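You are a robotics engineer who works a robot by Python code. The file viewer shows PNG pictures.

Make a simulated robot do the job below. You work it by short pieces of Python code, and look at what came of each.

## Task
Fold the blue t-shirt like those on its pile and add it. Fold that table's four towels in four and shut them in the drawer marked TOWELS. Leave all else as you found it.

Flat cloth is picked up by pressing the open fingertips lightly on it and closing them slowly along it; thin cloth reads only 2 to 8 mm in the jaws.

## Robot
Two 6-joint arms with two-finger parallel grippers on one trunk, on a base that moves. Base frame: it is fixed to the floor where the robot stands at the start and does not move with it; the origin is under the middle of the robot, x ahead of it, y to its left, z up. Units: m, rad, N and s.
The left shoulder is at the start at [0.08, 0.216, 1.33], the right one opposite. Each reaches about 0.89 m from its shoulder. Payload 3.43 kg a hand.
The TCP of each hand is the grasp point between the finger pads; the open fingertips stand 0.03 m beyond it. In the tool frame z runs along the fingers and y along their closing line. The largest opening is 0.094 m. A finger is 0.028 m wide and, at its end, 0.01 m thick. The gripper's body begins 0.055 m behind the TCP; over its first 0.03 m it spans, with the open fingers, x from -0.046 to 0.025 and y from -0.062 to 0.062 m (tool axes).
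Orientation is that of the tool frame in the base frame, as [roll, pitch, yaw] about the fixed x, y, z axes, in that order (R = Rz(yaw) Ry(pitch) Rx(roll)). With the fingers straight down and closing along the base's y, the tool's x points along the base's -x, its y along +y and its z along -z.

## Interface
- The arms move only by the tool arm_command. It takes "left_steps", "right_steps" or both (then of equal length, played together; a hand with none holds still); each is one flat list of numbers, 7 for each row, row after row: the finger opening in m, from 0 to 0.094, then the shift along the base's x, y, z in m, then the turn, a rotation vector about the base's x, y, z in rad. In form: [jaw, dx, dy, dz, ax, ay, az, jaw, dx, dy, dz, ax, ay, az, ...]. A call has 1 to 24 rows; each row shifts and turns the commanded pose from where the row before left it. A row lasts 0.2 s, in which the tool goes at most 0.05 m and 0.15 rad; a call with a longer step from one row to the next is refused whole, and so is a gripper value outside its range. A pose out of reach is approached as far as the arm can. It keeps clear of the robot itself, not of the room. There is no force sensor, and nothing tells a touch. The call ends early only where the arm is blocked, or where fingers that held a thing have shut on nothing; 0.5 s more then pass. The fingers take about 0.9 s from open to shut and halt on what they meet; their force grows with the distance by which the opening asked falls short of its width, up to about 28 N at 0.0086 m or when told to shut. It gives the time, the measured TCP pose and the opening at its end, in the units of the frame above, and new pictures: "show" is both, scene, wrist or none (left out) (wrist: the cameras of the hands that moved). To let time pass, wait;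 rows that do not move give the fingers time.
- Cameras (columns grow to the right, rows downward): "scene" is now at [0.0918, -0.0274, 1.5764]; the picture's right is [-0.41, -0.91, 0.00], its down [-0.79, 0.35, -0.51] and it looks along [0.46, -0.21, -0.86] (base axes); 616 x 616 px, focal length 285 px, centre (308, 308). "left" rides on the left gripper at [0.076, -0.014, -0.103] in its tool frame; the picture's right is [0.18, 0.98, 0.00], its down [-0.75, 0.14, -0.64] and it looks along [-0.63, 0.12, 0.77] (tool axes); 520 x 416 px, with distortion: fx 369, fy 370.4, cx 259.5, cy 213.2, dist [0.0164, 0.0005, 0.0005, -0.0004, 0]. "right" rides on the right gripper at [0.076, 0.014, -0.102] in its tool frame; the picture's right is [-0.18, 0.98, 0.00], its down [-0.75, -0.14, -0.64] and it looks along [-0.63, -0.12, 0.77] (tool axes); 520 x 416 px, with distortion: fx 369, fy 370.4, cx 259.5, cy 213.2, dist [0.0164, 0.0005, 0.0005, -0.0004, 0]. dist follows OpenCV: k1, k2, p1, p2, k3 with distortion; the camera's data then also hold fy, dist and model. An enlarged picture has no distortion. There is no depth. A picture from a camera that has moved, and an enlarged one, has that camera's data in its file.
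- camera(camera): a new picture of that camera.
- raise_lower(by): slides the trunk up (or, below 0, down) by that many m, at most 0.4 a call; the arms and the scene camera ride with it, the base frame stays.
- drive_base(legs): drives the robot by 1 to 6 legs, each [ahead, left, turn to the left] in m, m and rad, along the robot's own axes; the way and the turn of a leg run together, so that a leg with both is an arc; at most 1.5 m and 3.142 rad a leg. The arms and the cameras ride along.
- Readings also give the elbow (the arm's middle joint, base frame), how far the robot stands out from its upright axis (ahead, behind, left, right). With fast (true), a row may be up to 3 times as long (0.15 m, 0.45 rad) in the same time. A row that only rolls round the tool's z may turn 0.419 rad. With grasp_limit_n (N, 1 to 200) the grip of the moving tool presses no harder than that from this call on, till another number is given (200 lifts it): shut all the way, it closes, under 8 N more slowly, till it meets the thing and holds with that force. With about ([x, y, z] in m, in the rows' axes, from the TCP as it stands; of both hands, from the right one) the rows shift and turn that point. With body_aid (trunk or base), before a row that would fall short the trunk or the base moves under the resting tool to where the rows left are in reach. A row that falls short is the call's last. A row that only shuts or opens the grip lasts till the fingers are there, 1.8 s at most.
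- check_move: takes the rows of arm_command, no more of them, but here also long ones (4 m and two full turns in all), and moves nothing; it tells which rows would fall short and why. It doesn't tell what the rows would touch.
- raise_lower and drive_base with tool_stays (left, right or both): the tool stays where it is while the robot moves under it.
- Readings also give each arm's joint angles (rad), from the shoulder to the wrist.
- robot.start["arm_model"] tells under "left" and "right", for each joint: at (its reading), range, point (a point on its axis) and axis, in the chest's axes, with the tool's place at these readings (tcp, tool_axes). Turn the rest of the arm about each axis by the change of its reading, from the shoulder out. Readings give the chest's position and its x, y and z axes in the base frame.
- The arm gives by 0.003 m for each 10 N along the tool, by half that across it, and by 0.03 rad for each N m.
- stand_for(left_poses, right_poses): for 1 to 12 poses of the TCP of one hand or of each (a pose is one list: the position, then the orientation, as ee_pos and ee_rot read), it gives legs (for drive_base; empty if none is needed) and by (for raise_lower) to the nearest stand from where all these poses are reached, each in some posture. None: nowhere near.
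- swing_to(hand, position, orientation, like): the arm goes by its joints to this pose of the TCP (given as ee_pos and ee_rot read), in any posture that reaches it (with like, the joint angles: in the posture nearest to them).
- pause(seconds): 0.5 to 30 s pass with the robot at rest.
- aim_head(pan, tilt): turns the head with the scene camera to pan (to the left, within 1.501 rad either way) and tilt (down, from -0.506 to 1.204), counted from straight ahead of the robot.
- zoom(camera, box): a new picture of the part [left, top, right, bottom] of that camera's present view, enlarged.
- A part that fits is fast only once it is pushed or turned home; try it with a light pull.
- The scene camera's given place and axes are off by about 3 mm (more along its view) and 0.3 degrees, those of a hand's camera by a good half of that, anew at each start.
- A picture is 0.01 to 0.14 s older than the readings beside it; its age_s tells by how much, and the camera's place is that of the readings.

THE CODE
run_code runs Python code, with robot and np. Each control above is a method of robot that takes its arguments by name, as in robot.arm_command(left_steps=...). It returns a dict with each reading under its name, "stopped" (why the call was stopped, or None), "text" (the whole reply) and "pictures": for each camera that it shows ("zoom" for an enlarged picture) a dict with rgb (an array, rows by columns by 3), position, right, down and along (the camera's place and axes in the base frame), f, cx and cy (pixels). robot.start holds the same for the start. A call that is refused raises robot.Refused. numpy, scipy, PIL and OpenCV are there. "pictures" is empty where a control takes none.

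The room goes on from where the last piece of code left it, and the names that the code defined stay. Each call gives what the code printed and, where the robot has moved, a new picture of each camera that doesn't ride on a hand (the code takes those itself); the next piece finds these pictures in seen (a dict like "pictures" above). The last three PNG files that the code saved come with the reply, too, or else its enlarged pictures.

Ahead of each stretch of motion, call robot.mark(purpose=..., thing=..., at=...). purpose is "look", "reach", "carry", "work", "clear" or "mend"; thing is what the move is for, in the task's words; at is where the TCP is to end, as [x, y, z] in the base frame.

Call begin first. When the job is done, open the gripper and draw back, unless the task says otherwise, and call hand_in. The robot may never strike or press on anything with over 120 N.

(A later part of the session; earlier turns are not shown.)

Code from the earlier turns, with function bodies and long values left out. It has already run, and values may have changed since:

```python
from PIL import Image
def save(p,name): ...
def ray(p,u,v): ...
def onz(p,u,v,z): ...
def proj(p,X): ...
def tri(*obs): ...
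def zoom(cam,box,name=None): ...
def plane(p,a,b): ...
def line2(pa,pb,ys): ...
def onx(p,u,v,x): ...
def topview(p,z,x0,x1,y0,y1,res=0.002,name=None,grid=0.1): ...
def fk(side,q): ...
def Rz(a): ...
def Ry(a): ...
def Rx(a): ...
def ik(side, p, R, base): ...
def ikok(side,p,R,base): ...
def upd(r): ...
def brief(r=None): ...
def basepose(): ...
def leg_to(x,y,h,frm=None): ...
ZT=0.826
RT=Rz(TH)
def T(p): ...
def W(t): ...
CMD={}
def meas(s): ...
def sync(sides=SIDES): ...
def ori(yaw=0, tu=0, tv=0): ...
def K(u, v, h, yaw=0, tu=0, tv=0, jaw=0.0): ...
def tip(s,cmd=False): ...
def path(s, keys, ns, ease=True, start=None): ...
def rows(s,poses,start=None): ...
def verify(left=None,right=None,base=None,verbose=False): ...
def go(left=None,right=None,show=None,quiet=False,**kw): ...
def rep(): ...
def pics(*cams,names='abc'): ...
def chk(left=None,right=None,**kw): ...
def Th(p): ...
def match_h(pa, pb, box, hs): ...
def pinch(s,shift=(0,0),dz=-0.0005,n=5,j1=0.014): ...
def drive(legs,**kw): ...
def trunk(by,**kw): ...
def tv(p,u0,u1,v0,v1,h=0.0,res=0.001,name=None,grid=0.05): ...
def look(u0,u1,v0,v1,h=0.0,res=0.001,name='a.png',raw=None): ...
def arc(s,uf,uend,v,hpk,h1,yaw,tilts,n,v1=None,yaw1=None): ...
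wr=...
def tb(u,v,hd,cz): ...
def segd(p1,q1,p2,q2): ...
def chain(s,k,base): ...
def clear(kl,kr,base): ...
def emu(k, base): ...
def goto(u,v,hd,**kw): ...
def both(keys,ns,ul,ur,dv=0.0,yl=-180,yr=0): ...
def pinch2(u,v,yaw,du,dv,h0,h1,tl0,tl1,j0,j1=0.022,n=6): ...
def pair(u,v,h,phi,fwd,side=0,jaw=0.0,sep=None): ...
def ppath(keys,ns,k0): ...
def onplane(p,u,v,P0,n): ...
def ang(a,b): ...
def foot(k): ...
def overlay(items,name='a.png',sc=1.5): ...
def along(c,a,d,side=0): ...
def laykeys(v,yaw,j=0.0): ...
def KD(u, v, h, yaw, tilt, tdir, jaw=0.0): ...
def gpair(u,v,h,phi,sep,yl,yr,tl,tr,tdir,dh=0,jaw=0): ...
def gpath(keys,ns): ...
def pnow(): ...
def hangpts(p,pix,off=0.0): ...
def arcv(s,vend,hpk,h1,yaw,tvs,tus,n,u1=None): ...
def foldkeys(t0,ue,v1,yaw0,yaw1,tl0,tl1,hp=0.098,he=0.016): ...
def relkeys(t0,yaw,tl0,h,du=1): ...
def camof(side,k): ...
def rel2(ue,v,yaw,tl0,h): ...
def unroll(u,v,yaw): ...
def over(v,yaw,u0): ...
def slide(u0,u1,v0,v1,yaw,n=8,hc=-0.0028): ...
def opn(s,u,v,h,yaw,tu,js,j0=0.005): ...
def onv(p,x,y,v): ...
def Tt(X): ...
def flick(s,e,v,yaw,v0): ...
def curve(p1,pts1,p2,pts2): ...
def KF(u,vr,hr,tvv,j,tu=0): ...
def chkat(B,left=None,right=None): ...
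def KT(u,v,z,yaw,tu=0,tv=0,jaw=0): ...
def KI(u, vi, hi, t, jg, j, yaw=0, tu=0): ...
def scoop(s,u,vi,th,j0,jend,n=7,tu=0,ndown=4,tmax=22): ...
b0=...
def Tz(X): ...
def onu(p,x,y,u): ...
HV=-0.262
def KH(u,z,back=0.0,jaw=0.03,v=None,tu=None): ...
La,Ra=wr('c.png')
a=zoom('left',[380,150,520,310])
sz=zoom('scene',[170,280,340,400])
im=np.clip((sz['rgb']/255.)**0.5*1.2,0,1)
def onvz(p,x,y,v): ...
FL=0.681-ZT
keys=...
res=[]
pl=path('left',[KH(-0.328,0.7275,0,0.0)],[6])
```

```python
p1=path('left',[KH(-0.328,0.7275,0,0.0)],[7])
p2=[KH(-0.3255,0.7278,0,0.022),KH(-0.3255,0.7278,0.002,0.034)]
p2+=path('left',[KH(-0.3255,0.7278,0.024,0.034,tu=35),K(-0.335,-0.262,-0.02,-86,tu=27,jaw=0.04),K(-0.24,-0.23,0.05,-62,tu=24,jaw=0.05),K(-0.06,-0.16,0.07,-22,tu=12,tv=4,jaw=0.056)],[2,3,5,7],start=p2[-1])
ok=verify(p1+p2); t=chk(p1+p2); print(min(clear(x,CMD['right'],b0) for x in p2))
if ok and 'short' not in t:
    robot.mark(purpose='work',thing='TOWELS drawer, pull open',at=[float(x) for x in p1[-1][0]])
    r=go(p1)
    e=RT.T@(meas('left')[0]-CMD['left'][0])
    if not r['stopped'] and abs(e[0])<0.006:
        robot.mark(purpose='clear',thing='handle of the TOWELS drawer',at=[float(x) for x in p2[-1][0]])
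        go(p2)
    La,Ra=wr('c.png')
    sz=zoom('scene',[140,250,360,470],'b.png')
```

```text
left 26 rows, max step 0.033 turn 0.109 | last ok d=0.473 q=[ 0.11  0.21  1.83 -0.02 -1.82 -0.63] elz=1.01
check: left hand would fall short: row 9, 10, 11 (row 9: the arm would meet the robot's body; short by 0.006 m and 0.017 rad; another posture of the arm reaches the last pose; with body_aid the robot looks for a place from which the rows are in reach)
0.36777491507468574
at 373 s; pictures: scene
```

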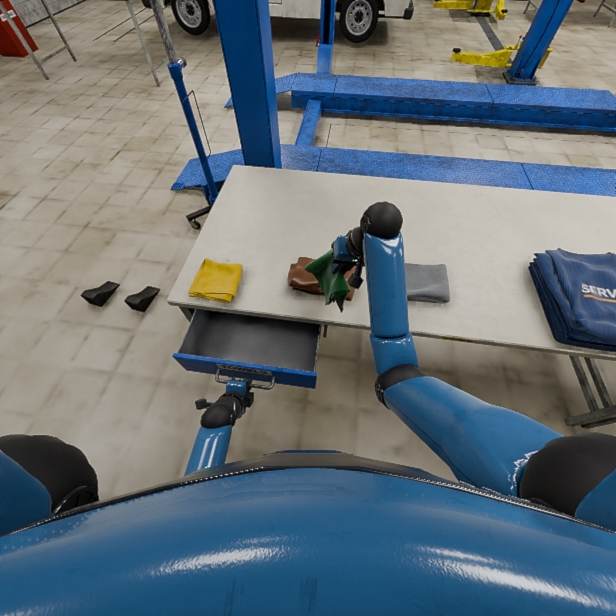

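```python
def KH2(u,z,back,jaw,tu,tvv,v=HV):
    R=ori(-90,tu,tvv); return (W([u,v,z])-(0.013+back)*R[:,2],R,jaw)
p2=[KH2(-0.3255,0.7278,0,0.022,37.5,0.5),KH2(-0.3255,0.7278,0.002,0.034,36,2)]
p2+=path('left',[KH2(-0.3255,0.7278,0.024,0.034,32,4),K(-0.335,-0.262,-0.02,-86,tu=25,tv=4,jaw=0.04),K(-0.24,-0.24,0.05,-62,tu=23,tv=4,jaw=0.05),K(-0.06,-0.17,0.07,-22,tu=12,tv=4,jaw=0.056)],[2,3,5,7],start=p2[-1])
ok=verify(p1+p2); t=chk(p1+p2)
if ok and 'short' not in t:
    robot.mark(purpose='work',thing='TOWELS drawer, pull open',at=[float(x) for x in p1[-1][0]])
    r=go(p1)
    e=RT.T@(meas('left')[0]-CMD['left'][0])
    if not r['stopped'] and abs(e[0])<0.006:
        robot.mark(purpose='clear',thing='handle of the TOWELS drawer',at=[float(x) for x in p2[-1][0]])
        go(p2)
    La,Ra=wr('c.png')
    sz=zoom('scene',[140,250,360,470],'b.png')
```

```text
left 26 rows, max step 0.034 turn 0.107 | last ok d=0.471 q=[ 0.09  0.2   1.84 -0.02 -1.83 -0.61] elz=1.01
check: every row is in reach
t=374.9 left tip [-0.3103 -0.2599 -0.111 ] err [0.007  0.002  0.0008] rot err 0.010 open 0.0118
t=374.9 right tip [ 0.0391 -0.4996  0.1981] err [ 0.0004  0.0009 -0.0002] rot err 0.002 open 0.0131
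at 375 s; pictures: scene, c.png, b.png
```

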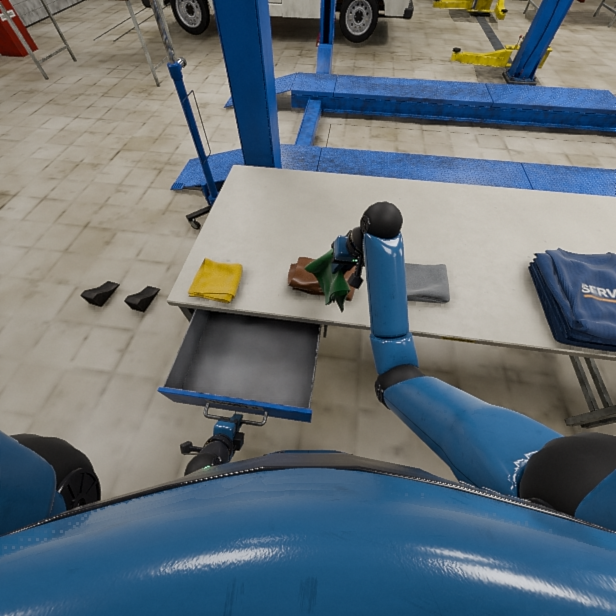

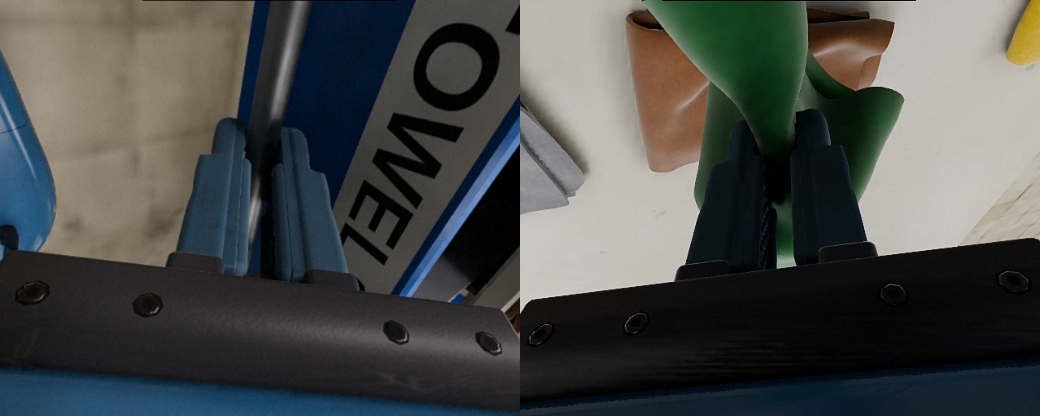

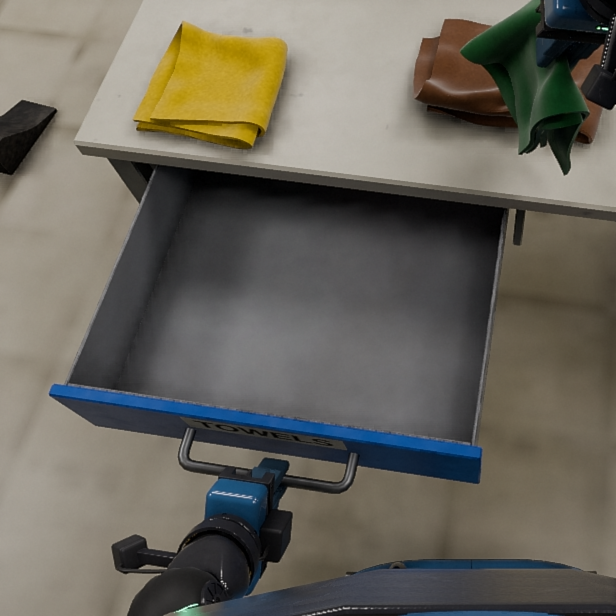

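```python
UH=-0.3205
p2=[KH2(UH,0.7278,0,0.022,37.5,0.5,v=-0.261),KH2(UH,0.7278,0.002,0.034,36,2,v=-0.261)]
p2+=path('left',[KH2(UH,0.7278,0.024,0.034,32,4),K(-0.33,-0.262,-0.02,-86,tu=25,tv=4,jaw=0.04),K(-0.24,-0.24,0.05,-62,tu=23,tv=4,jaw=0.05),K(-0.06,-0.17,0.07,-22,tu=12,tv=4,jaw=0.056)],[2,3,5,7],start=p2[-1])
ok=verify(p2); t=chk(p2)
if ok and 'short' not in t:
    robot.mark(purpose='clear',thing='handle of the TOWELS drawer',at=[float(x) for x in p2[-1][0]])
    go(p2)
    La,Ra=wr('c.png')
    sz=zoom('scene',[140,250,360,470],'b.png')
```

```text
left 19 rows, max step 0.034 turn 0.107 | last ok d=0.471 q=[ 0.09  0.2   1.84 -0.02 -1.83 -0.61] elz=1.01
check: every row is in reach
t=379.8 left tip [-0.0584 -0.1703  0.0698] err [ 0.0017 -0.0004 -0.0002] rot err 0.005 open 0.0566
t=379.8 right tip [ 0.0385 -0.5006  0.1985] err [-0.0003 -0.0001  0.0002] rot err 0.000 open 0.0131
at 380 s; pictures: scene, c.png, b.png
```

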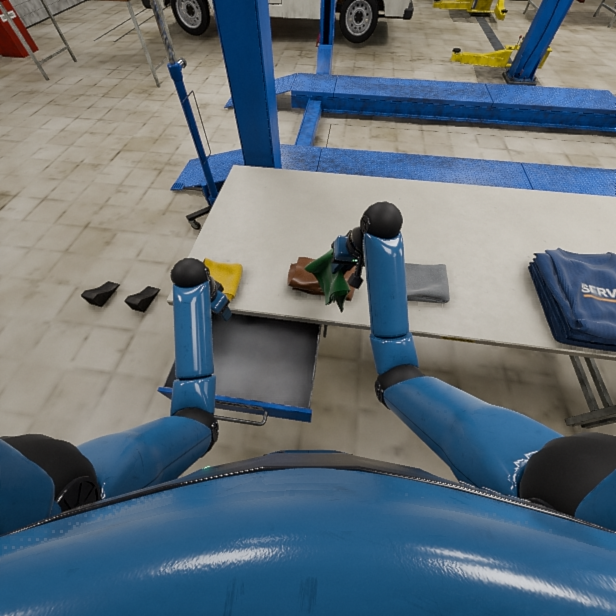

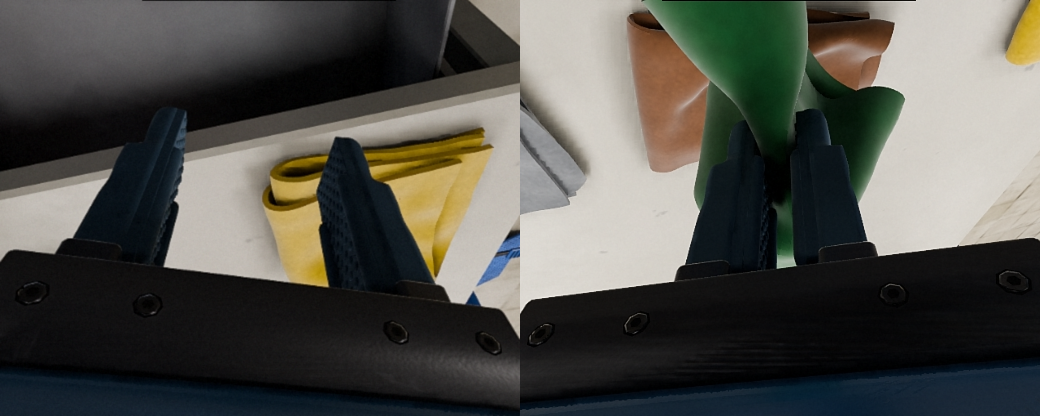

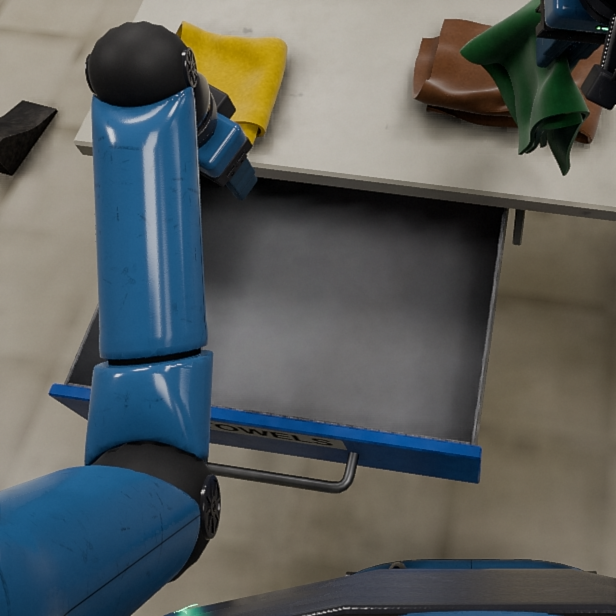

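```python
for st,cz in(((-0.485,-0.545,17),1.36),((-0.485,-0.545,17),1.33),((-0.48,-0.54,20),1.345),((-0.475,-0.55,20),1.36)):
    B=tb(*st,cz); print(st,cz)
    print('   ',{nm:round(float(ik(s,k[0],k[1],B)[1]),3) for nm,(s,k) in keys.items()})
    park=K(-0.05,0.06,0.08,0,tu=10,tv=5)
    ks=[K(-0.05,-0.4,0.12,0,tv=20,tu=8),keys['smT'][1],keys['smE'][1],K(-0.1,-0.4,0.08,0,tv=15,tu=8),keys['brown1'][1],K(0.1,-0.45,0.2,0,tv=20,tu=15),K(-0.15,-0.2,0.12,0,tv=20,tu=3),keys['bigT'][1],keys['bigM'][1],keys['bigE'][1],K(-0.19,-0.30,FL+0.07,0,tv=20),K(-0.17,-0.33,0.0,0,tv=20),K(0.1,-0.6,0.08,0,tv=10,tu=5),keys['grey1'][1]]
    print('   ',chkat(B,[park]*len(ks),ks))
    print('   ',[ikok('right',k[0],k[1],B) for k in ks[7:12]])
    print('    column to drawer corner',np.hypot(st[0]+0.283,st[1]+0.476))
```

```text
(-0.485, -0.545, 17) 1.36
    {'brown0': 0.61, 'brown1': 0.613, 'grey0': 0.65, 'grey1': 0.664, 'yel0': 0.657, 'yel1': 0.66, 'bigT': 0.636, 'bigM': 0.615, 'bigE': 0.605, 'smT': 0.565, 'smE': 0.578, 'ylT': 0.471, 'ylE': 0.564}
    right hand would fall short: row 8, 9 (row 8: the arm would meet the other arm; short by 0.092 m and 0.07 rad; another posture of the arm reaches the last pose; with body_aid the robot looks for a place from which the rows are in reach)
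    ['ok d=0.636 q=[-1.01  0.73  0.97 -0.07 -1.45 -1.3 ] elz=1.11', 'ok d=0.615 q=[-0.95  0.41  1.13 -0.15 -1.12 -1.21] elz=1.04', 'ok d=0.605 q=[-0.89  0.21  1.19 -0.15 -1.08 -1.14] elz=1.01', 'ok d=0.544 q=[-0.85  0.07  1.52 -0.15 -1.28 -1.13] elz=1.00', 'ok d=0.479 q=[-0.77  0.03  1.81 -0.17 -1.53 -1.08] elz=1.00']
    column to drawer corner 0.21345959805077871
(-0.485, -0.545, 17) 1.33
    {'brown0': 0.596, 'brown1': 0.598, 'grey0': 0.637, 'grey1': 0.65, 'yel0': 0.644, 'yel1': 0.646, 'bigT': 0.625, 'bigM': 0.597, 'bigE': 0.584, 'smT': 0.548, 'smE': 0.556, 'ylT': 0.452, 'ylE': 0.543}
    right hand would fall short: row 6, 8, 9 (row 6: joint 5 at its end (1 is at the shoulder); short by 0.006 m and 0.0 rad; another posture of the arm reaches the last pose; with body_aid the robot looks for a place from which the rows are in reach)
    ['ok d=0.625 q=[-1.01  0.73  1.05 -0.07 -1.53 -1.31] elz=1.09', 'ok d=0.597 q=[-0.95  0.4   1.24 -0.14 -1.22 -1.23] elz=1.01', 'ok d=0.584 q=[-0.89  0.19  1.31 -0.14 -1.18 -1.16] elz=0.98', 'ok d=0.523 q=[-0.85  0.07  1.62 -0.14 -1.37 -1.14] elz=0.97', 'ok d=0.460 q=[-0.77  0.04  1.89 -0.17 -1.62 -1.1 ] elz=0.97']
    column to drawer corner 0.21345959805077871
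(-0.48, -0.54, 20) 1.345
    {'brown0': 0.588, 'brown1': 0.591, 'grey0': 0.636, 'grey1': 0.65, 'yel0': 0.656, 'yel1': 0.658, 'bigT': 0.616, 'bigM': 0.593, 'bigE': 0.583, 'smT': 0.542, 'smE': 0.554, 'ylT': 0.467, 'ylE': 0.559}
    right hand would fall short: row 8, 9 (row 8: the arm would meet the other arm; short by 0.085 m and 0.07 rad; another posture of the arm reaches the last pose; with body_aid the robot looks for a place from which the rows are in reach)
    ['ok d=0.616 q=[-0.97  0.67  1.12 -0.06 -1.54 -1.33] elz=1.08', 'ok d=0.593 q=[-0.92  0.35  1.26 -0.13 -1.2  -1.25] elz=1.02', 'ok d=0.583 q=[-0.86  0.14  1.32 -0.13 -1.14 -1.17] elz=0.99', 'ok d=0.521 q=[-0.82  0.02  1.63 -0.14 -1.33 -1.16] elz=0.98', 'ok d=0.456 q=[-0.74 -0.01  1.9  -0.16 -1.58 -1.11] elz=0.98']
    column to drawer corner 0.20713522153414665
(-0.475, -0.55, 20) 1.36
    {'brown0': 0.593, 'brown1': 0.596, 'grey0': 0.635, 'grey1': 0.649, 'yel0': 0.66, 'yel1': 0.662, 'bigT': 0.629, 'bigM': 0.608, 'bigE': 0.599, 'smT': 0.556, 'smE': 0.569, 'ylT': 0.473, 'ylE': 0.565}
    right hand would fall short: row 8, 9 (row 8: the arm would meet the other arm; short by 0.093 m and 0.087 rad; another posture of the arm reaches the last pose; with body_aid the robot looks for a place from which the rows are in reach)
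    ['ok d=0.629 q=[-0.98  0.7   1.02 -0.06 -1.47 -1.34] elz=1.11', 'ok d=0.608 q=[-0.94  0.38  1.17 -0.13 -1.13 -1.26] elz=1.04', 'ok d=0.599 q=[-0.88  0.18  1.23 -0.13 -1.08 -1.19] elz=1.01', 'ok d=0.537 q=[-0.85  0.04  1.56 -0.13 -1.28 -1.18] elz=1.00', 'ok d=0.471 q=[-0.76 -0.    1.84 -0.15 -1.53 -1.13] elz=1.00']
    column to drawer corner 0.20576685836159334
at 380 s; pictures: scene
```

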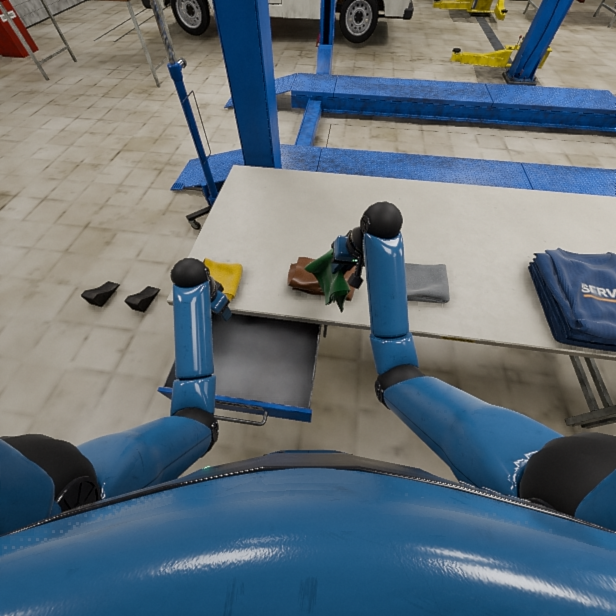

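```python
robot.mark(purpose='carry',thing='green towel, into the TOWELS drawer',at=[float(x) for x in K(-0.085,-0.37,FL+0.02,0,tv=15,tu=5)[0]])
r=goto(-0.48,-0.545,18); b0=basepose(); CMD['right']=(CMD['right'][0],CMD['right'][1],0.0); rep()
La,Ra=wr('c.png')
S,=pics('scene',names='a')
c=proj(S,CMD['right'][0][None]-[0,0,0.08])[0]
sz=zoom('scene',[c[0]-55,c[1]-55,c[0]+55,c[1]+55],'b.png')
R=CMD['right'][1]; print(RT.T@R)
```

```text
t 381.7 stopped None base(table) [-0.4791 -0.5441  1.3601] head 0.313
t=381.7 left tip [-0.0467 -0.1284  0.0696] err [0. 0. 0.] rot err 0.000 open 0.0566
t=381.7 right tip [ 0.1069 -0.4363  0.1981] err [0. 0. 0.] rot err 0.000 open 0.0128
[[-0.9069 -0.3705  0.2007]
 [-0.2936  0.8973  0.3297]
 [-0.3022  0.2401 -0.9225]]
at 384 s; pictures: scene, c.png, a.png, b.png
```

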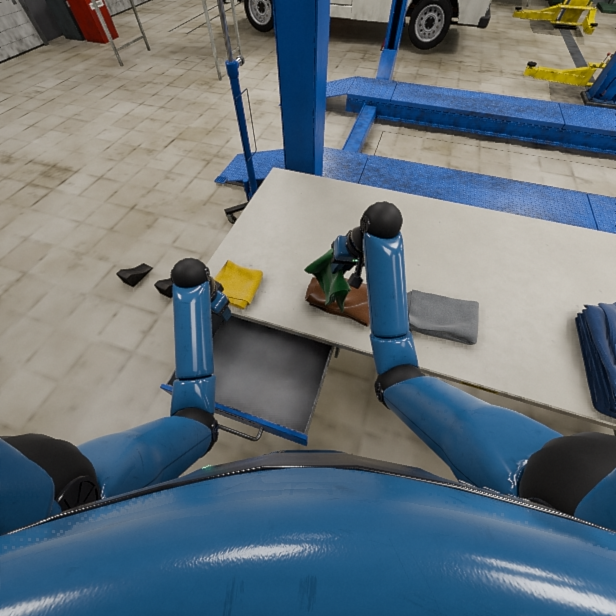

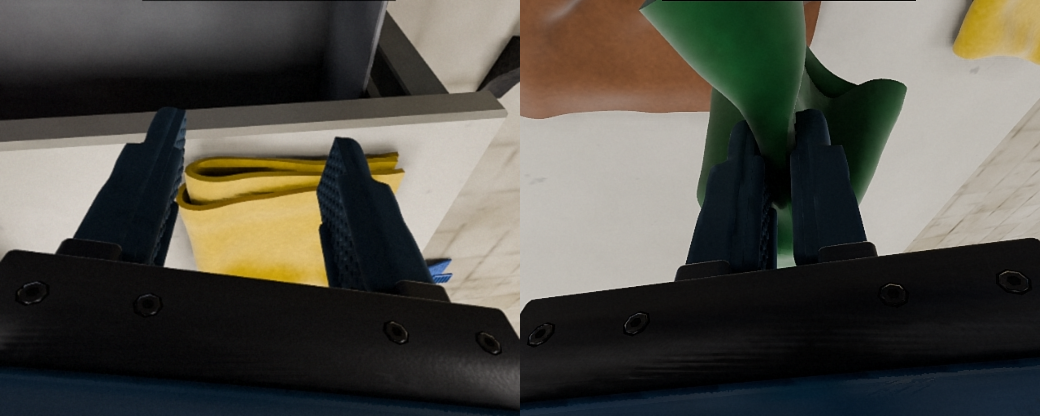

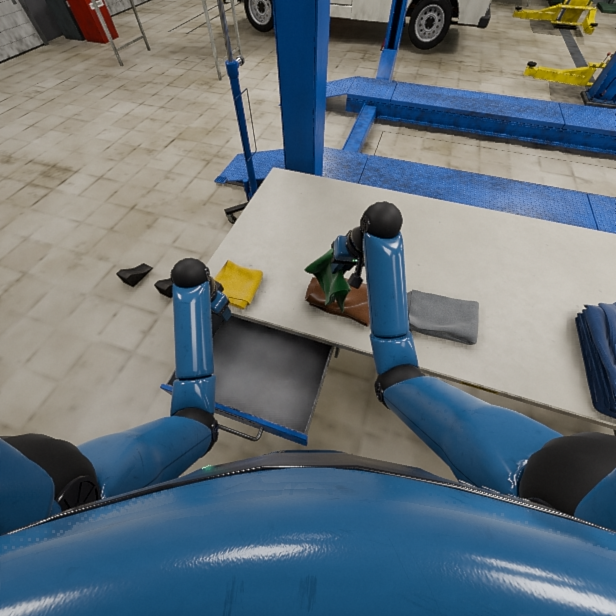

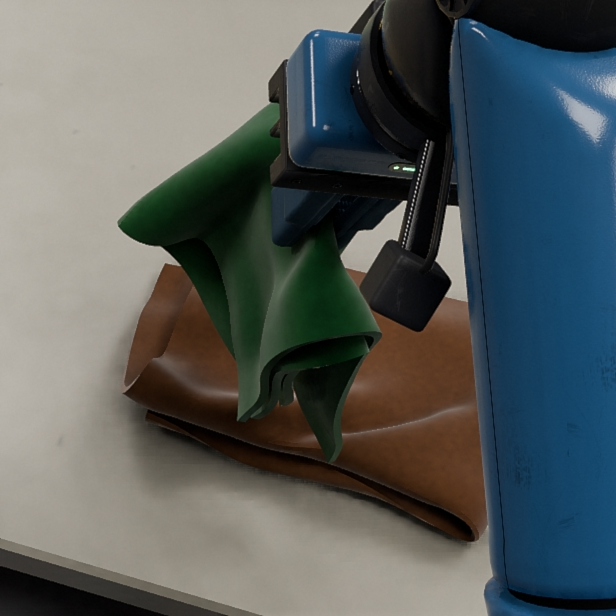

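```python
a=zoom('left',[160,120,330,256],'a.png')
z=look(-0.05,0.3,-0.3,0.05,0.012,0.0006,'b.png')
pl=path('left',[K(0.098,-0.158,0.05,0,tv=10,jaw=0.06)],[6])
ok=verify(pl); t=chk(pl)
if ok and 'short' not in t:
    robot.mark(purpose='reach',thing='yellow towel, folded edge',at=[float(x) for x in K(0.098,-0.158,0.0,0,tv=10)[0]])
    go(pl)
    La,=pics('left',names='c')
    overlay([(La,[K(0.098,-0.158,0.003,0,tv=10,jaw=0.06)])],'c.png')
```

```text
left 6 rows, max step 0.030 turn 0.053 | last ok d=0.632 q=[-0.11  0.69  1.   -0.17 -1.66 -0.22] elz=1.10
check: every row is in reach
t=385.4 left tip [ 0.0972 -0.1581  0.0506] err [-0.0007  0.      0.0007] rot err 0.004 open 0.0598
t=385.4 right tip [ 0.1064 -0.4362  0.1982] err [-0.0005  0.0001  0.0001] rot err 0.002 open 0.0128
at 385 s; pictures: scene, a.png, b.png, c.png
```

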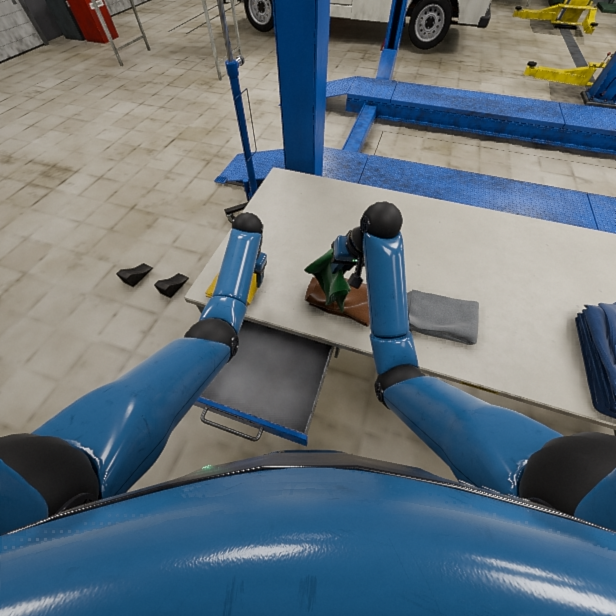

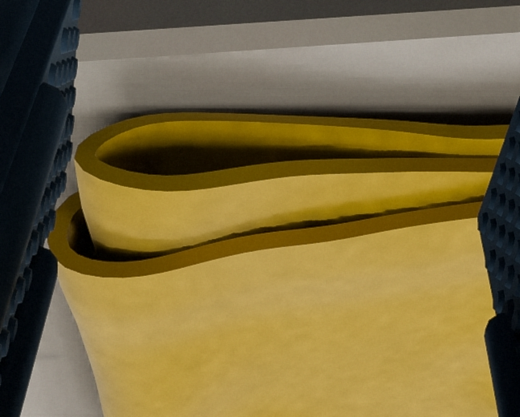

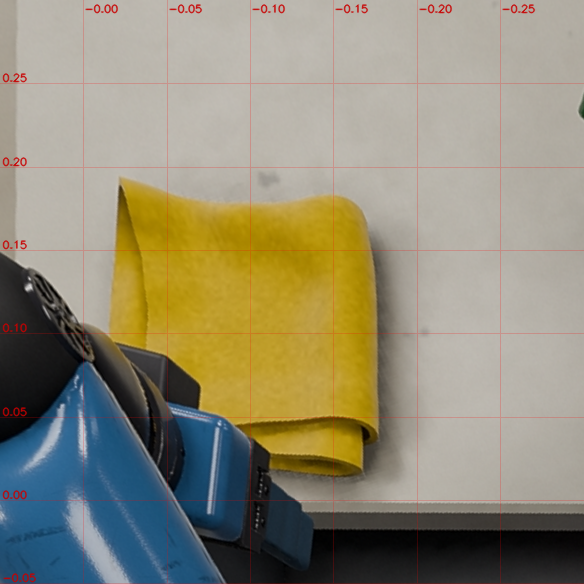

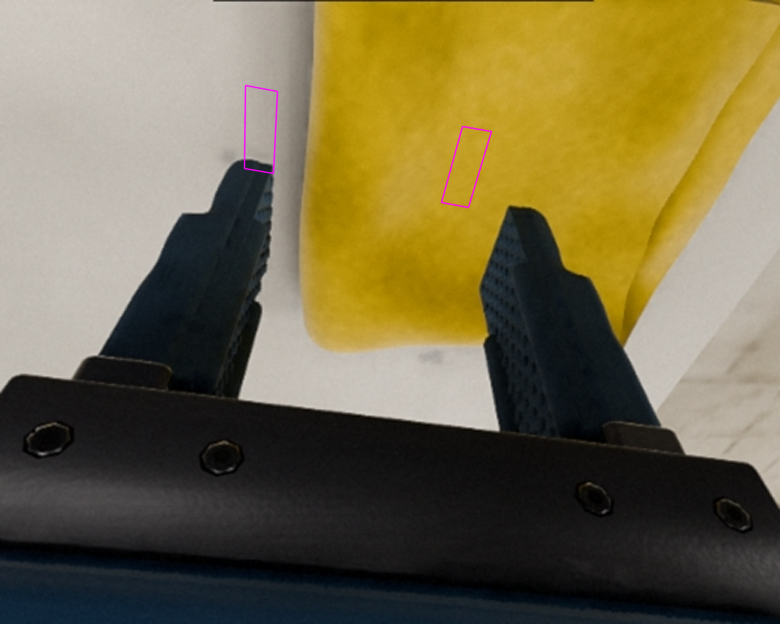

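```python
print([np.round(Th(onz(La,x,y,ZT+0.012)),4) for x,y in((210,5),(205,100),(200,180))])
pl=scoop('left',0.100,-0.124,0.014,0.06,0.024,tmax=24)
ok=verify(pl); t=chk(pl)
if ok and 'short' not in t:
    robot.mark(purpose='reach',thing='yellow towel, folded edge',at=[float(x) for x in pl[-1][0]])
    go(pl)
    La,=pics('left',names='c')
    c=proj(seen['scene'],CMD['left'][0][None])[0]
    sz=zoom('scene',[c[0]-55,c[1]-50,c[0]+45,c[1]+50],'b.png')
```

```text
[array([ 0.0562, -0.1793,  0.012 ]), array([ 0.0959, -0.1779,  0.012 ]), array([ 0.1421, -0.1766,  0.012 ])]
left 14 rows, max step 0.016 turn 0.049 | last ok d=0.658 q=[-0.16  0.71  0.77 -0.42 -1.43 -0.1 ] elz=1.11
check: every row is in reach
t=389.4 left tip [ 0.1003 -0.1343  0.0056] err [ 0.0003 -0.0011  0.0021] rot err 0.001 open 0.0118
t=389.4 right tip [ 0.1059 -0.4364  0.1986] err [-0.001  -0.0001  0.0005] rot err 0.002 open 0.0128
at 389 s; pictures: scene, c.png, b.png
```

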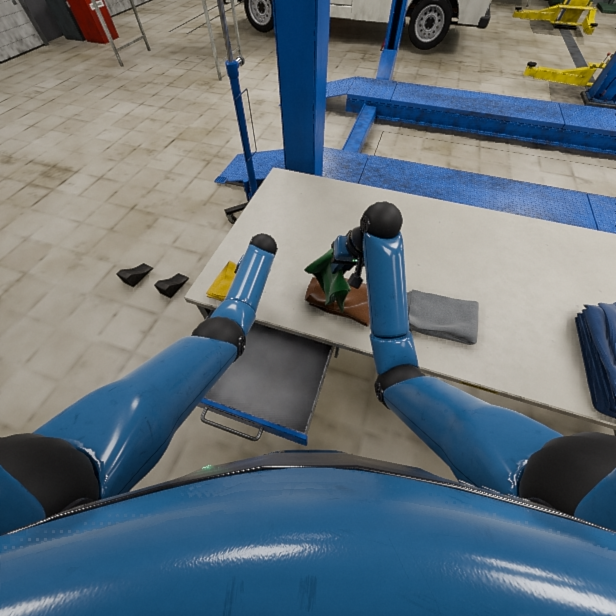

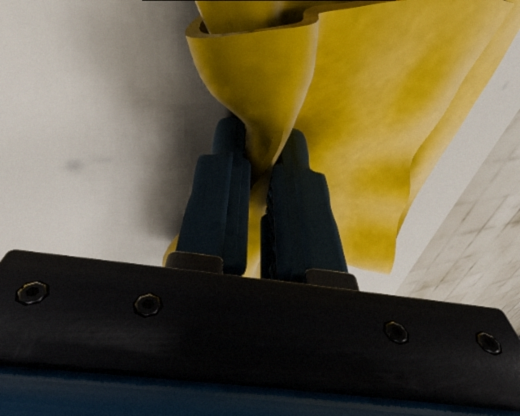

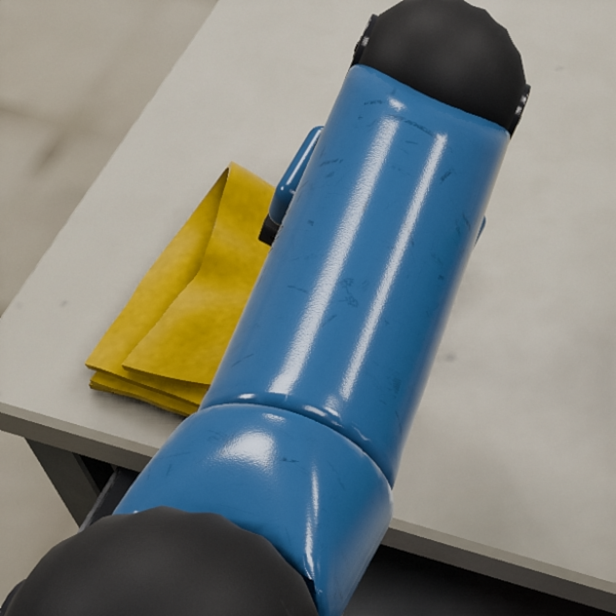

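```python
pl=path('left',[K(0.098,-0.125,0.055,0,tv=21,tu=1),K(0.065,-0.125,0.128,0,tv=17,tu=8),K(-0.04,-0.145,0.138,0,tv=15,tu=20),K(-0.108,-0.16,0.075,0,tv=15,tu=17),K(-0.108,-0.175,0.02,0,tv=17,tu=9)],[3,3,4,3,3])
ok=verify(pl); t=chk(pl); print(min(clear(x,CMD['right'],b0) for x in pl))
if ok and 'short' not in t:
    robot.mark(purpose='carry',thing='yellow towel, into the TOWELS drawer',at=[float(x) for x in K(-0.085,-0.385,FL+0.035,0,tv=18,tu=3)[0]])
    go(pl)
    La,Ra=wr('c.png')
    S,=pics('scene',names='a')
    c=proj(S,CMD['left'][0][None]-[0,0,0.08])[0]
    sz=zoom('scene',[c[0]-65,c[1]-65,c[0]+65,c[1]+65],'b.png')
```

```text
left 16 rows, max step 0.039 turn 0.056 | last ok d=0.445 q=[-0.1  -0.04  1.95 -0.26 -1.69 -0.25] elz=1.00
check: every row is in reach
0.2329514415947613
t=393.4 left tip [-0.1086 -0.1755  0.0197] err [-0.0006 -0.0005 -0.0003] rot err 0.003 open 0.0112
t=393.4 right tip [ 0.1062 -0.4361  0.1984] err [-0.0007  0.0001  0.0003] rot err 0.002 open 0.0128
at 394 s; pictures: scene, c.png, a.png, b.png
```

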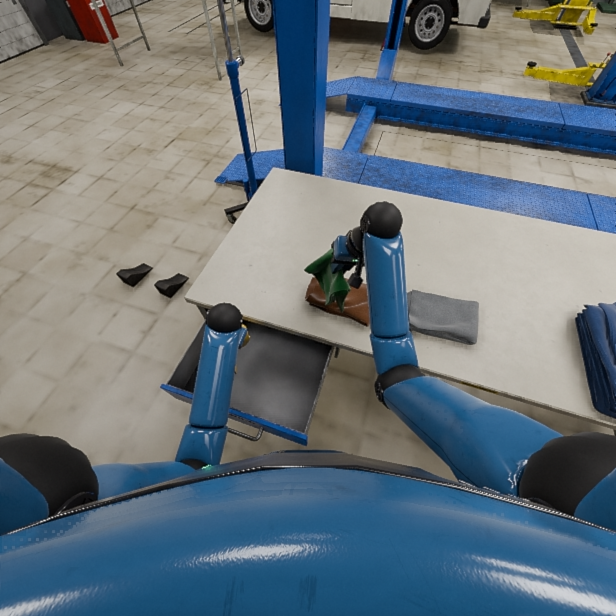

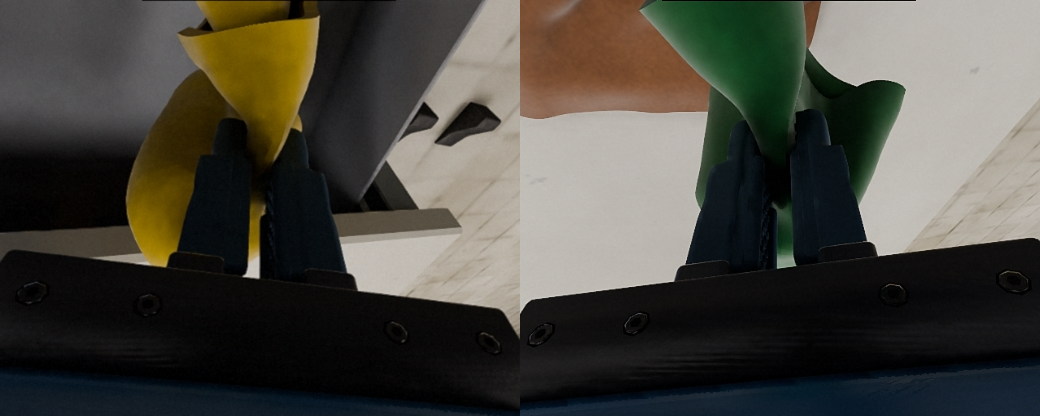

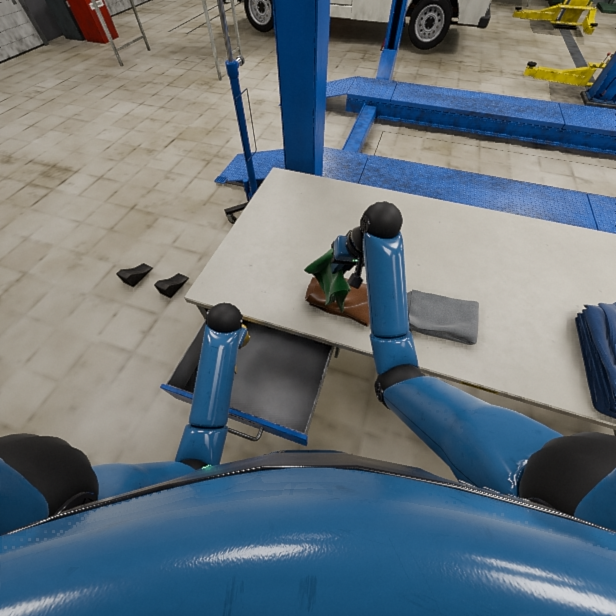

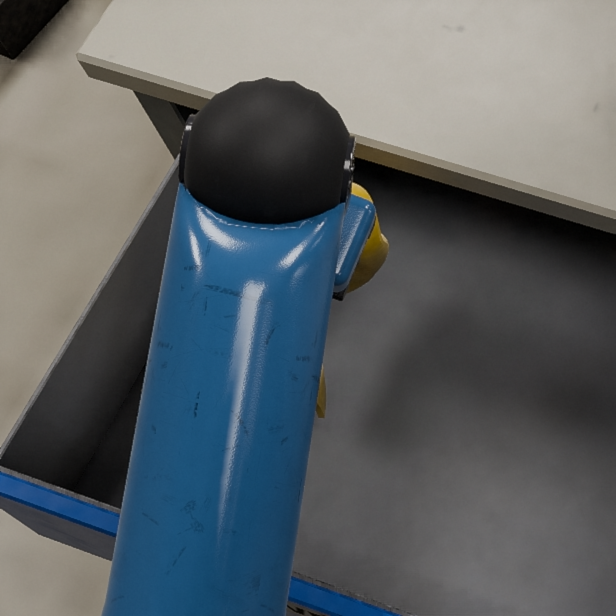

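```python
pl=path('left',[K(-0.106,-0.205,FL+0.125,0,tv=24,tu=5),K(-0.097,-0.275,FL+0.072,0,tv=33,tu=3),K(-0.088,-0.34,FL+0.038,0,tv=30,tu=2),K(-0.085,-0.38,FL+0.034,0,tv=20,tu=2)],[3,3,3,3])
ok=verify(pl); t=chk(pl); print(min(clear(x,CMD['right'],b0) for x in pl))
def bodypts(k):
    p,R,j=k; return np.array([T(p+R@np.array([x,y,z])) for x in(-0.046,0.025) for y in(-0.055,0.055) for z in(-0.055,-0.085)])
for k in pl[-5:]:
    P=bodypts(k); i=np.argmin(P[:,1]); j=np.argmin(P[:,2]); print(np.round(P[i],3),np.round(P[j],3),round(P[:,0].max(),3))
if ok and 'short' not in t:
    go(pl)
    La,Ra=wr('c.png')
    S,=pics('scene',names='a')
    c=proj(S,W([-0.1,-0.33,0.7])[None])[0]
    sz=zoom('scene',[c[0]-55,c[1]-55,c[0]+55,c[1]+55],'b.png')
```

```text
left 12 rows, max step 0.036 turn 0.063 | last ok d=0.587 q=[-0.68  0.16  1.3  -0.34 -1.56  0.4 ] elz=1.01
check: every row is in reach
0.21553040282799338
[-0.118 -0.43   0.794] [-0.117 -0.415  0.768] -0.046
[-0.115 -0.448  0.791] [-0.114 -0.433  0.765] -0.043
[-0.043 -0.46   0.798] [-0.113 -0.447  0.768] -0.042
[-0.113 -0.468  0.8  ] [-0.112 -0.457  0.773] -0.041
[-0.042 -0.471  0.806] [-0.112 -0.461  0.775] -0.041
t=396.7 left tip [-0.0851 -0.3813 -0.1109] err [-0.0001 -0.0015  0.    ] rot err 0.007 open 0.0109
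t=396.7 right tip [ 0.1063 -0.4362  0.1983] err [-0.0006  0.0001  0.0002] rot err 0.002 open 0.0128
at 397 s; pictures: scene, c.png, a.png, b.png
```

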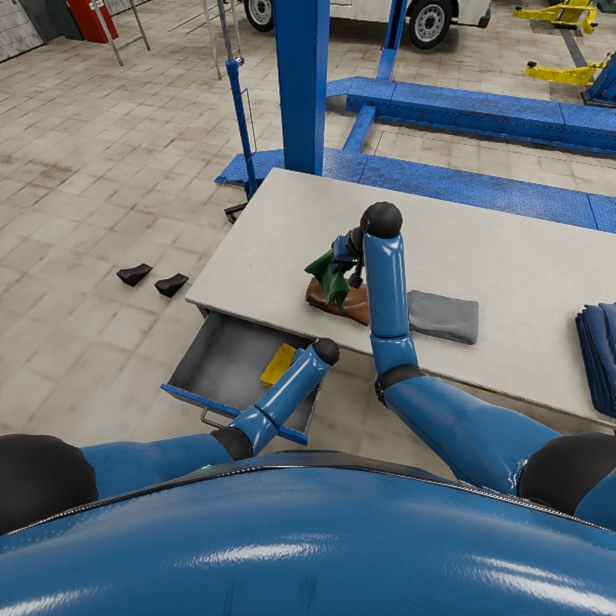

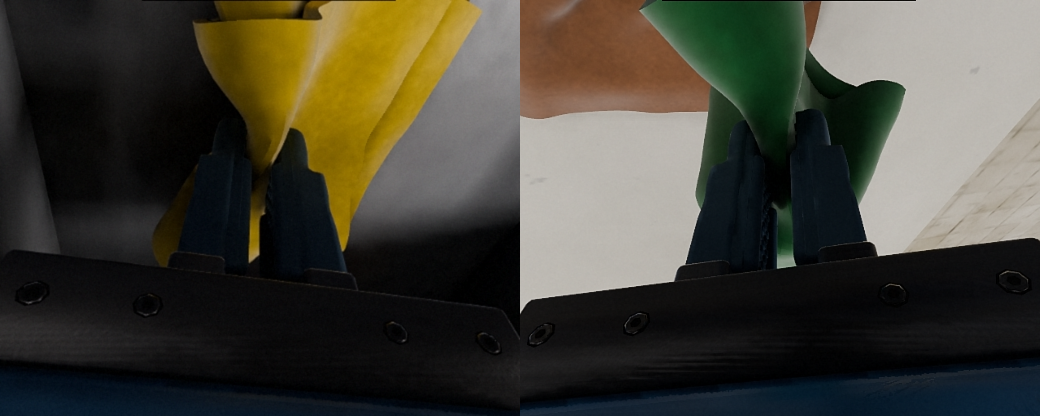

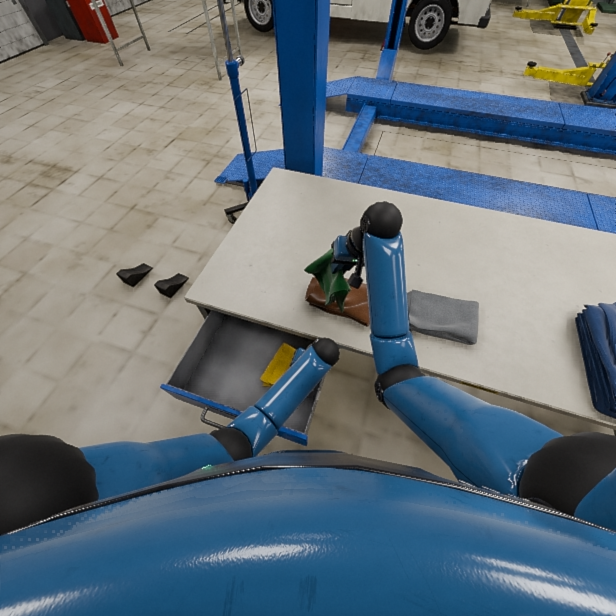

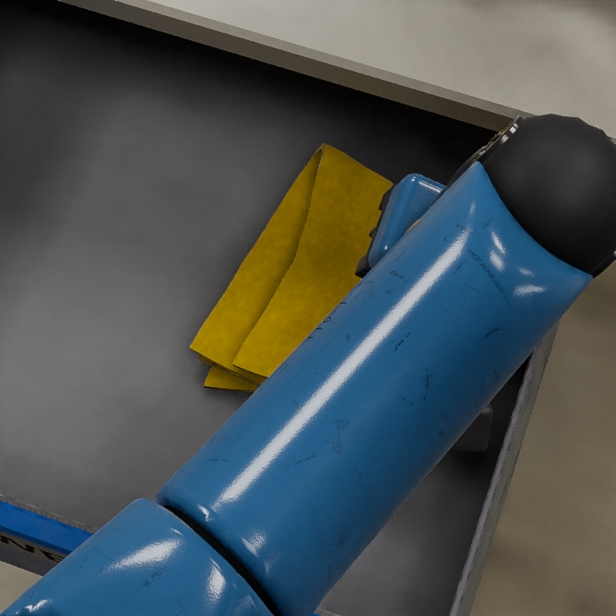

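```python
for park in(K(-0.25,0.07,0.04,35,tu=5,tv=10),K(-0.3,0.08,0.04,35,tu=5,tv=10),K(-0.2,0.1,0.04,30,tu=5,tv=10)):
    ks=[CMD['right'],K(-0.1,-0.25,0.14,0,tv=20,tu=8),K(-0.19,-0.09,FL+0.23,0,tv=15),keys['bigM'][1],keys['bigE'][1]]
    print(ikok('left',park[0],park[1],b0),round(min(clear(park,k,b0) for k in ks),3),chkat(b0,[park]*len(ks),ks))
```

```text
ok d=0.477 q=[ 0.73  0.15  1.82 -0.01 -1.77 -0.43] elz=1.01 0.149 right hand would fall short: row 3, 4 (row 3: the arm would meet the robot's body; short by 0.017 m and 0.017 rad; the last pose is in reach with the trunk moved by -0.15 m; with body_aid the robot looks for a place from which the rows are in reach)
ok d=0.466 q=[ 0.86  0.11  1.87  0.01 -1.78 -0.55] elz=1.00 0.185 right hand would fall short: row 3, 4 (row 3: the arm would meet the robot's body; short by 0.017 m and 0.017 rad; the last pose is in reach with the trunk moved by -0.15 m; with body_aid the robot looks for a place from which the rows are in reach)
ok d=0.521 q=[ 0.67  0.29  1.63 -0.03 -1.72 -0.46] elz=1.02 0.13 right hand would fall short: row 3, 4 (row 3: the arm would meet the robot's body; short by 0.017 m and 0.017 rad; the last pose is in reach with the trunk moved by -0.15 m; with body_aid the robot looks for a place from which the rows are in reach)
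at 397 s; pictures: scene
```

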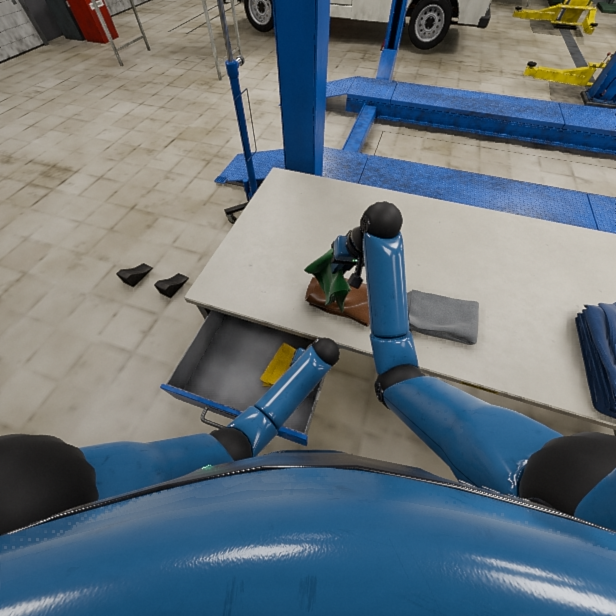

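```python
B3=tb(-0.479,-0.544,28,1.36)
park=K(-0.2,0.025,0.04,20,tu=6,tv=9,jaw=0.03)
M=Rz(B3[2]-b0[2]); parkB=(M@(park[0]-[b0[0],b0[1],0])+[B3[0],B3[1],0],M@park[1],0.03); print(T(parkB[0]))
ks=[K(0.0,-0.35,0.17,0,tv=20,tu=15),K(-0.108,-0.175,0.04,0,tv=17,tu=5),K(-0.085,-0.38,FL+0.05,0,tv=20,tu=2),K(-0.1,-0.25,0.14,0,tv=20,tu=8),K(-0.19,-0.09,FL+0.23,0,tv=15),keys['bigM'][1],keys['bigE'][1],K(-0.19,-0.29,FL+0.07,0,tv=20),K(-0.15,-0.33,0.03,0,tv=20),keys['brown0'][1],keys['grey1'][1]]
print(round(min(clear(parkB,k,B3) for k in ks),3),chkat(B3,[parkB]*len(ks),ks))
for k in ks: print(ikok('right',k[0],k[1],B3))
pl=[K(-0.085,-0.380,FL+0.035,0,tv=19,tu=2,jaw=0.028),K(-0.085,-0.381,FL+0.038,0,tv=18,tu=2,jaw=0.046),K(-0.085,-0.382,FL+0.044,0,tv=17,tu=2,jaw=0.05)]
pl+=path('left',[K(-0.09,-0.385,FL+0.10,0,tv=12,tu=4,jaw=0.05),K(-0.12,-0.30,0.02,3,tv=8,tu=10,jaw=0.045),K(-0.17,-0.12,0.04,12,tv=8,tu=12,jaw=0.035),park],[3,3,5,4],start=pl[-1])
ok=verify(pl); t=chk(pl)
if ok and 'short' not in t:
    robot.mark(purpose='clear',thing='yellow towel',at=[float(x) for x in pl[-1][0]])
    go(pl)
    z=look(-0.32,0.05,-0.52,0.0,FL+0.01,0.0007,'a.png',raw='b.png')
```

```text
[-0.3059  0.06    0.8955]
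0.19 every row is in reach
ok d=0.395 q=[-0.33  0.21  2.13 -0.06 -1.91 -0.8 ] elz=1.01
ok d=0.557 q=[-0.7   0.39  1.46 -0.03 -1.54 -1.18] elz=1.04
ok d=0.518 q=[-0.35 -0.09  1.64 -0.22 -1.27 -0.79] elz=1.00
ok d=0.443 q=[-0.63  0.27  1.95 -0.03 -1.85 -1.11] elz=1.02
ok d=0.601 q=[-0.87  0.63  1.21 -0.05 -1.59 -1.37] elz=1.09
ok d=0.582 q=[-0.82  0.28  1.32 -0.12 -1.18 -1.29] elz=1.02
ok d=0.577 q=[-0.76  0.08  1.35 -0.12 -1.1  -1.22] elz=1.00
ok d=0.521 q=[-0.74 -0.02  1.63 -0.12 -1.28 -1.21] elz=1.00
ok d=0.433 q=[-0.58 -0.05  1.99 -0.17 -1.63 -1.1 ] elz=1.00
ok d=0.573 q=[ 0.3   0.37  1.38 -0.17 -1.72 -0.22] elz=1.04
ok d=0.645 q=[ 0.95  0.64  0.9  -0.35 -1.71  0.45] elz=1.09
left 18 rows, max step 0.046 turn 0.051 | last ok d=0.471 q=[ 0.58  0.13  1.85 -0.02 -1.79 -0.54] elz=1.01
check: every row is in reach
t=400.9 left tip [-0.201   0.0242  0.041 ] err [-0.001  -0.0009  0.0009] rot err 0.007 open 0.0301
t=400.9 right tip [ 0.1062 -0.4363  0.1984] err [-0.0007 -0.0001  0.0003] rot err 0.002 open 0.0128
at 401 s; pictures: scene, b.png, a.png
```

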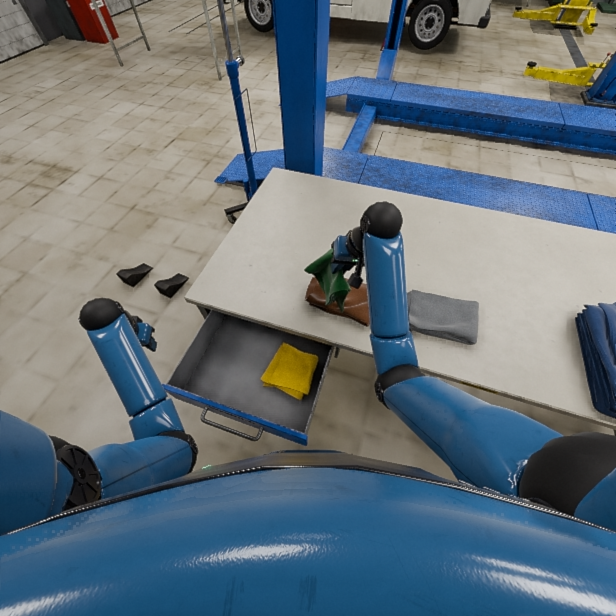

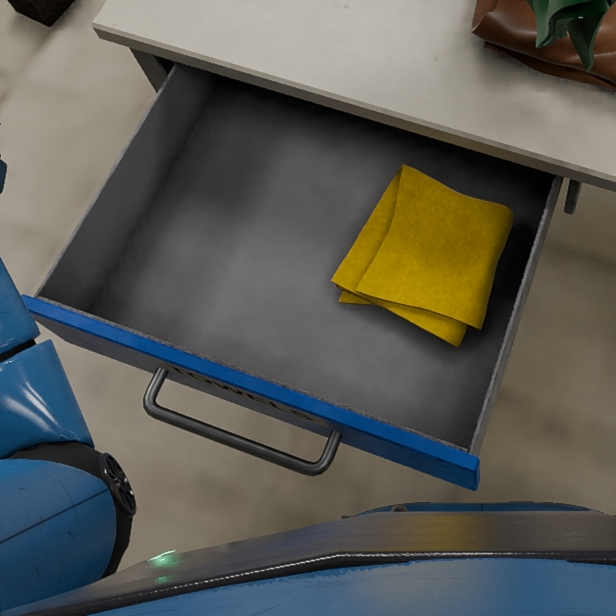

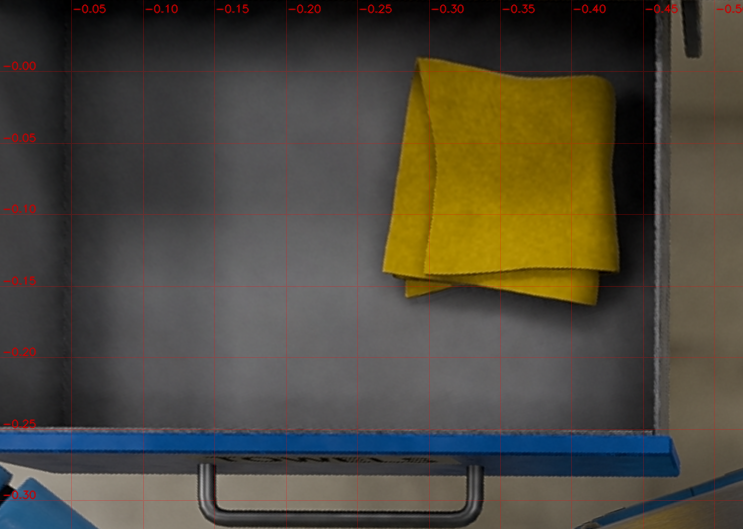

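```python
robot.mark(purpose='carry',thing='green towel, into the TOWELS drawer',at=[float(x) for x in K(-0.082,-0.385,FL+0.056,0,tv=22,tu=2)[0]])
r=goto(-0.479,-0.544,28); b0=basepose(); CMD['right']=(CMD['right'][0],CMD['right'][1],0.0); rep()
pr=path('right',[K(-0.03,-0.28,0.175,16,tv=22,tu=11),K(-0.10,-0.25,0.125,5,tv=20,tu=8),K(-0.102,-0.245,FL+0.185,0,tv=18,tu=5)],[4,3,4])
ok=verify(None,pr); t=chk(None,pr); print(min(clear(CMD['left'],x,b0) for x in pr))
if ok and 'short' not in t:
    go(None,pr)
    La,Ra=wr('c.png')
    S,=pics('scene',names='a')
    c=proj(S,W([-0.1,-0.28,0.75])[None])[0]
    sz=zoom('scene',[c[0]-60,c[1]-60,c[0]+60,c[1]+60],'b.png')
```

```text
t 402.5 stopped None base(table) [-0.4797 -0.5429  1.3601] head 0.487
t=402.5 left tip [-0.3031  0.0646  0.04  ] err [0. 0. 0.] rot err 0.000 open 0.0301
t=402.5 right tip [ 0.079  -0.3353  0.1985] err [0. 0. 0.] rot err 0.000 open 0.0128
right 11 rows, max step 0.038 turn 0.080 | last ok d=0.502 q=[-0.63  0.21  1.71 -0.06 -1.6  -1.11] elz=1.01
check: every row is in reach
0.3313238981878257
t=406.3 left tip [-0.3027  0.064   0.0404] err [ 0.0005 -0.0006  0.0004] rot err 0.002 open 0.0301
t=406.3 right tip [-0.1011 -0.2456  0.0396] err [ 0.0009 -0.0007 -0.0004] rot err 0.004 open 0.0125
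at 407 s; pictures: scene, c.png, a.png, b.png
```

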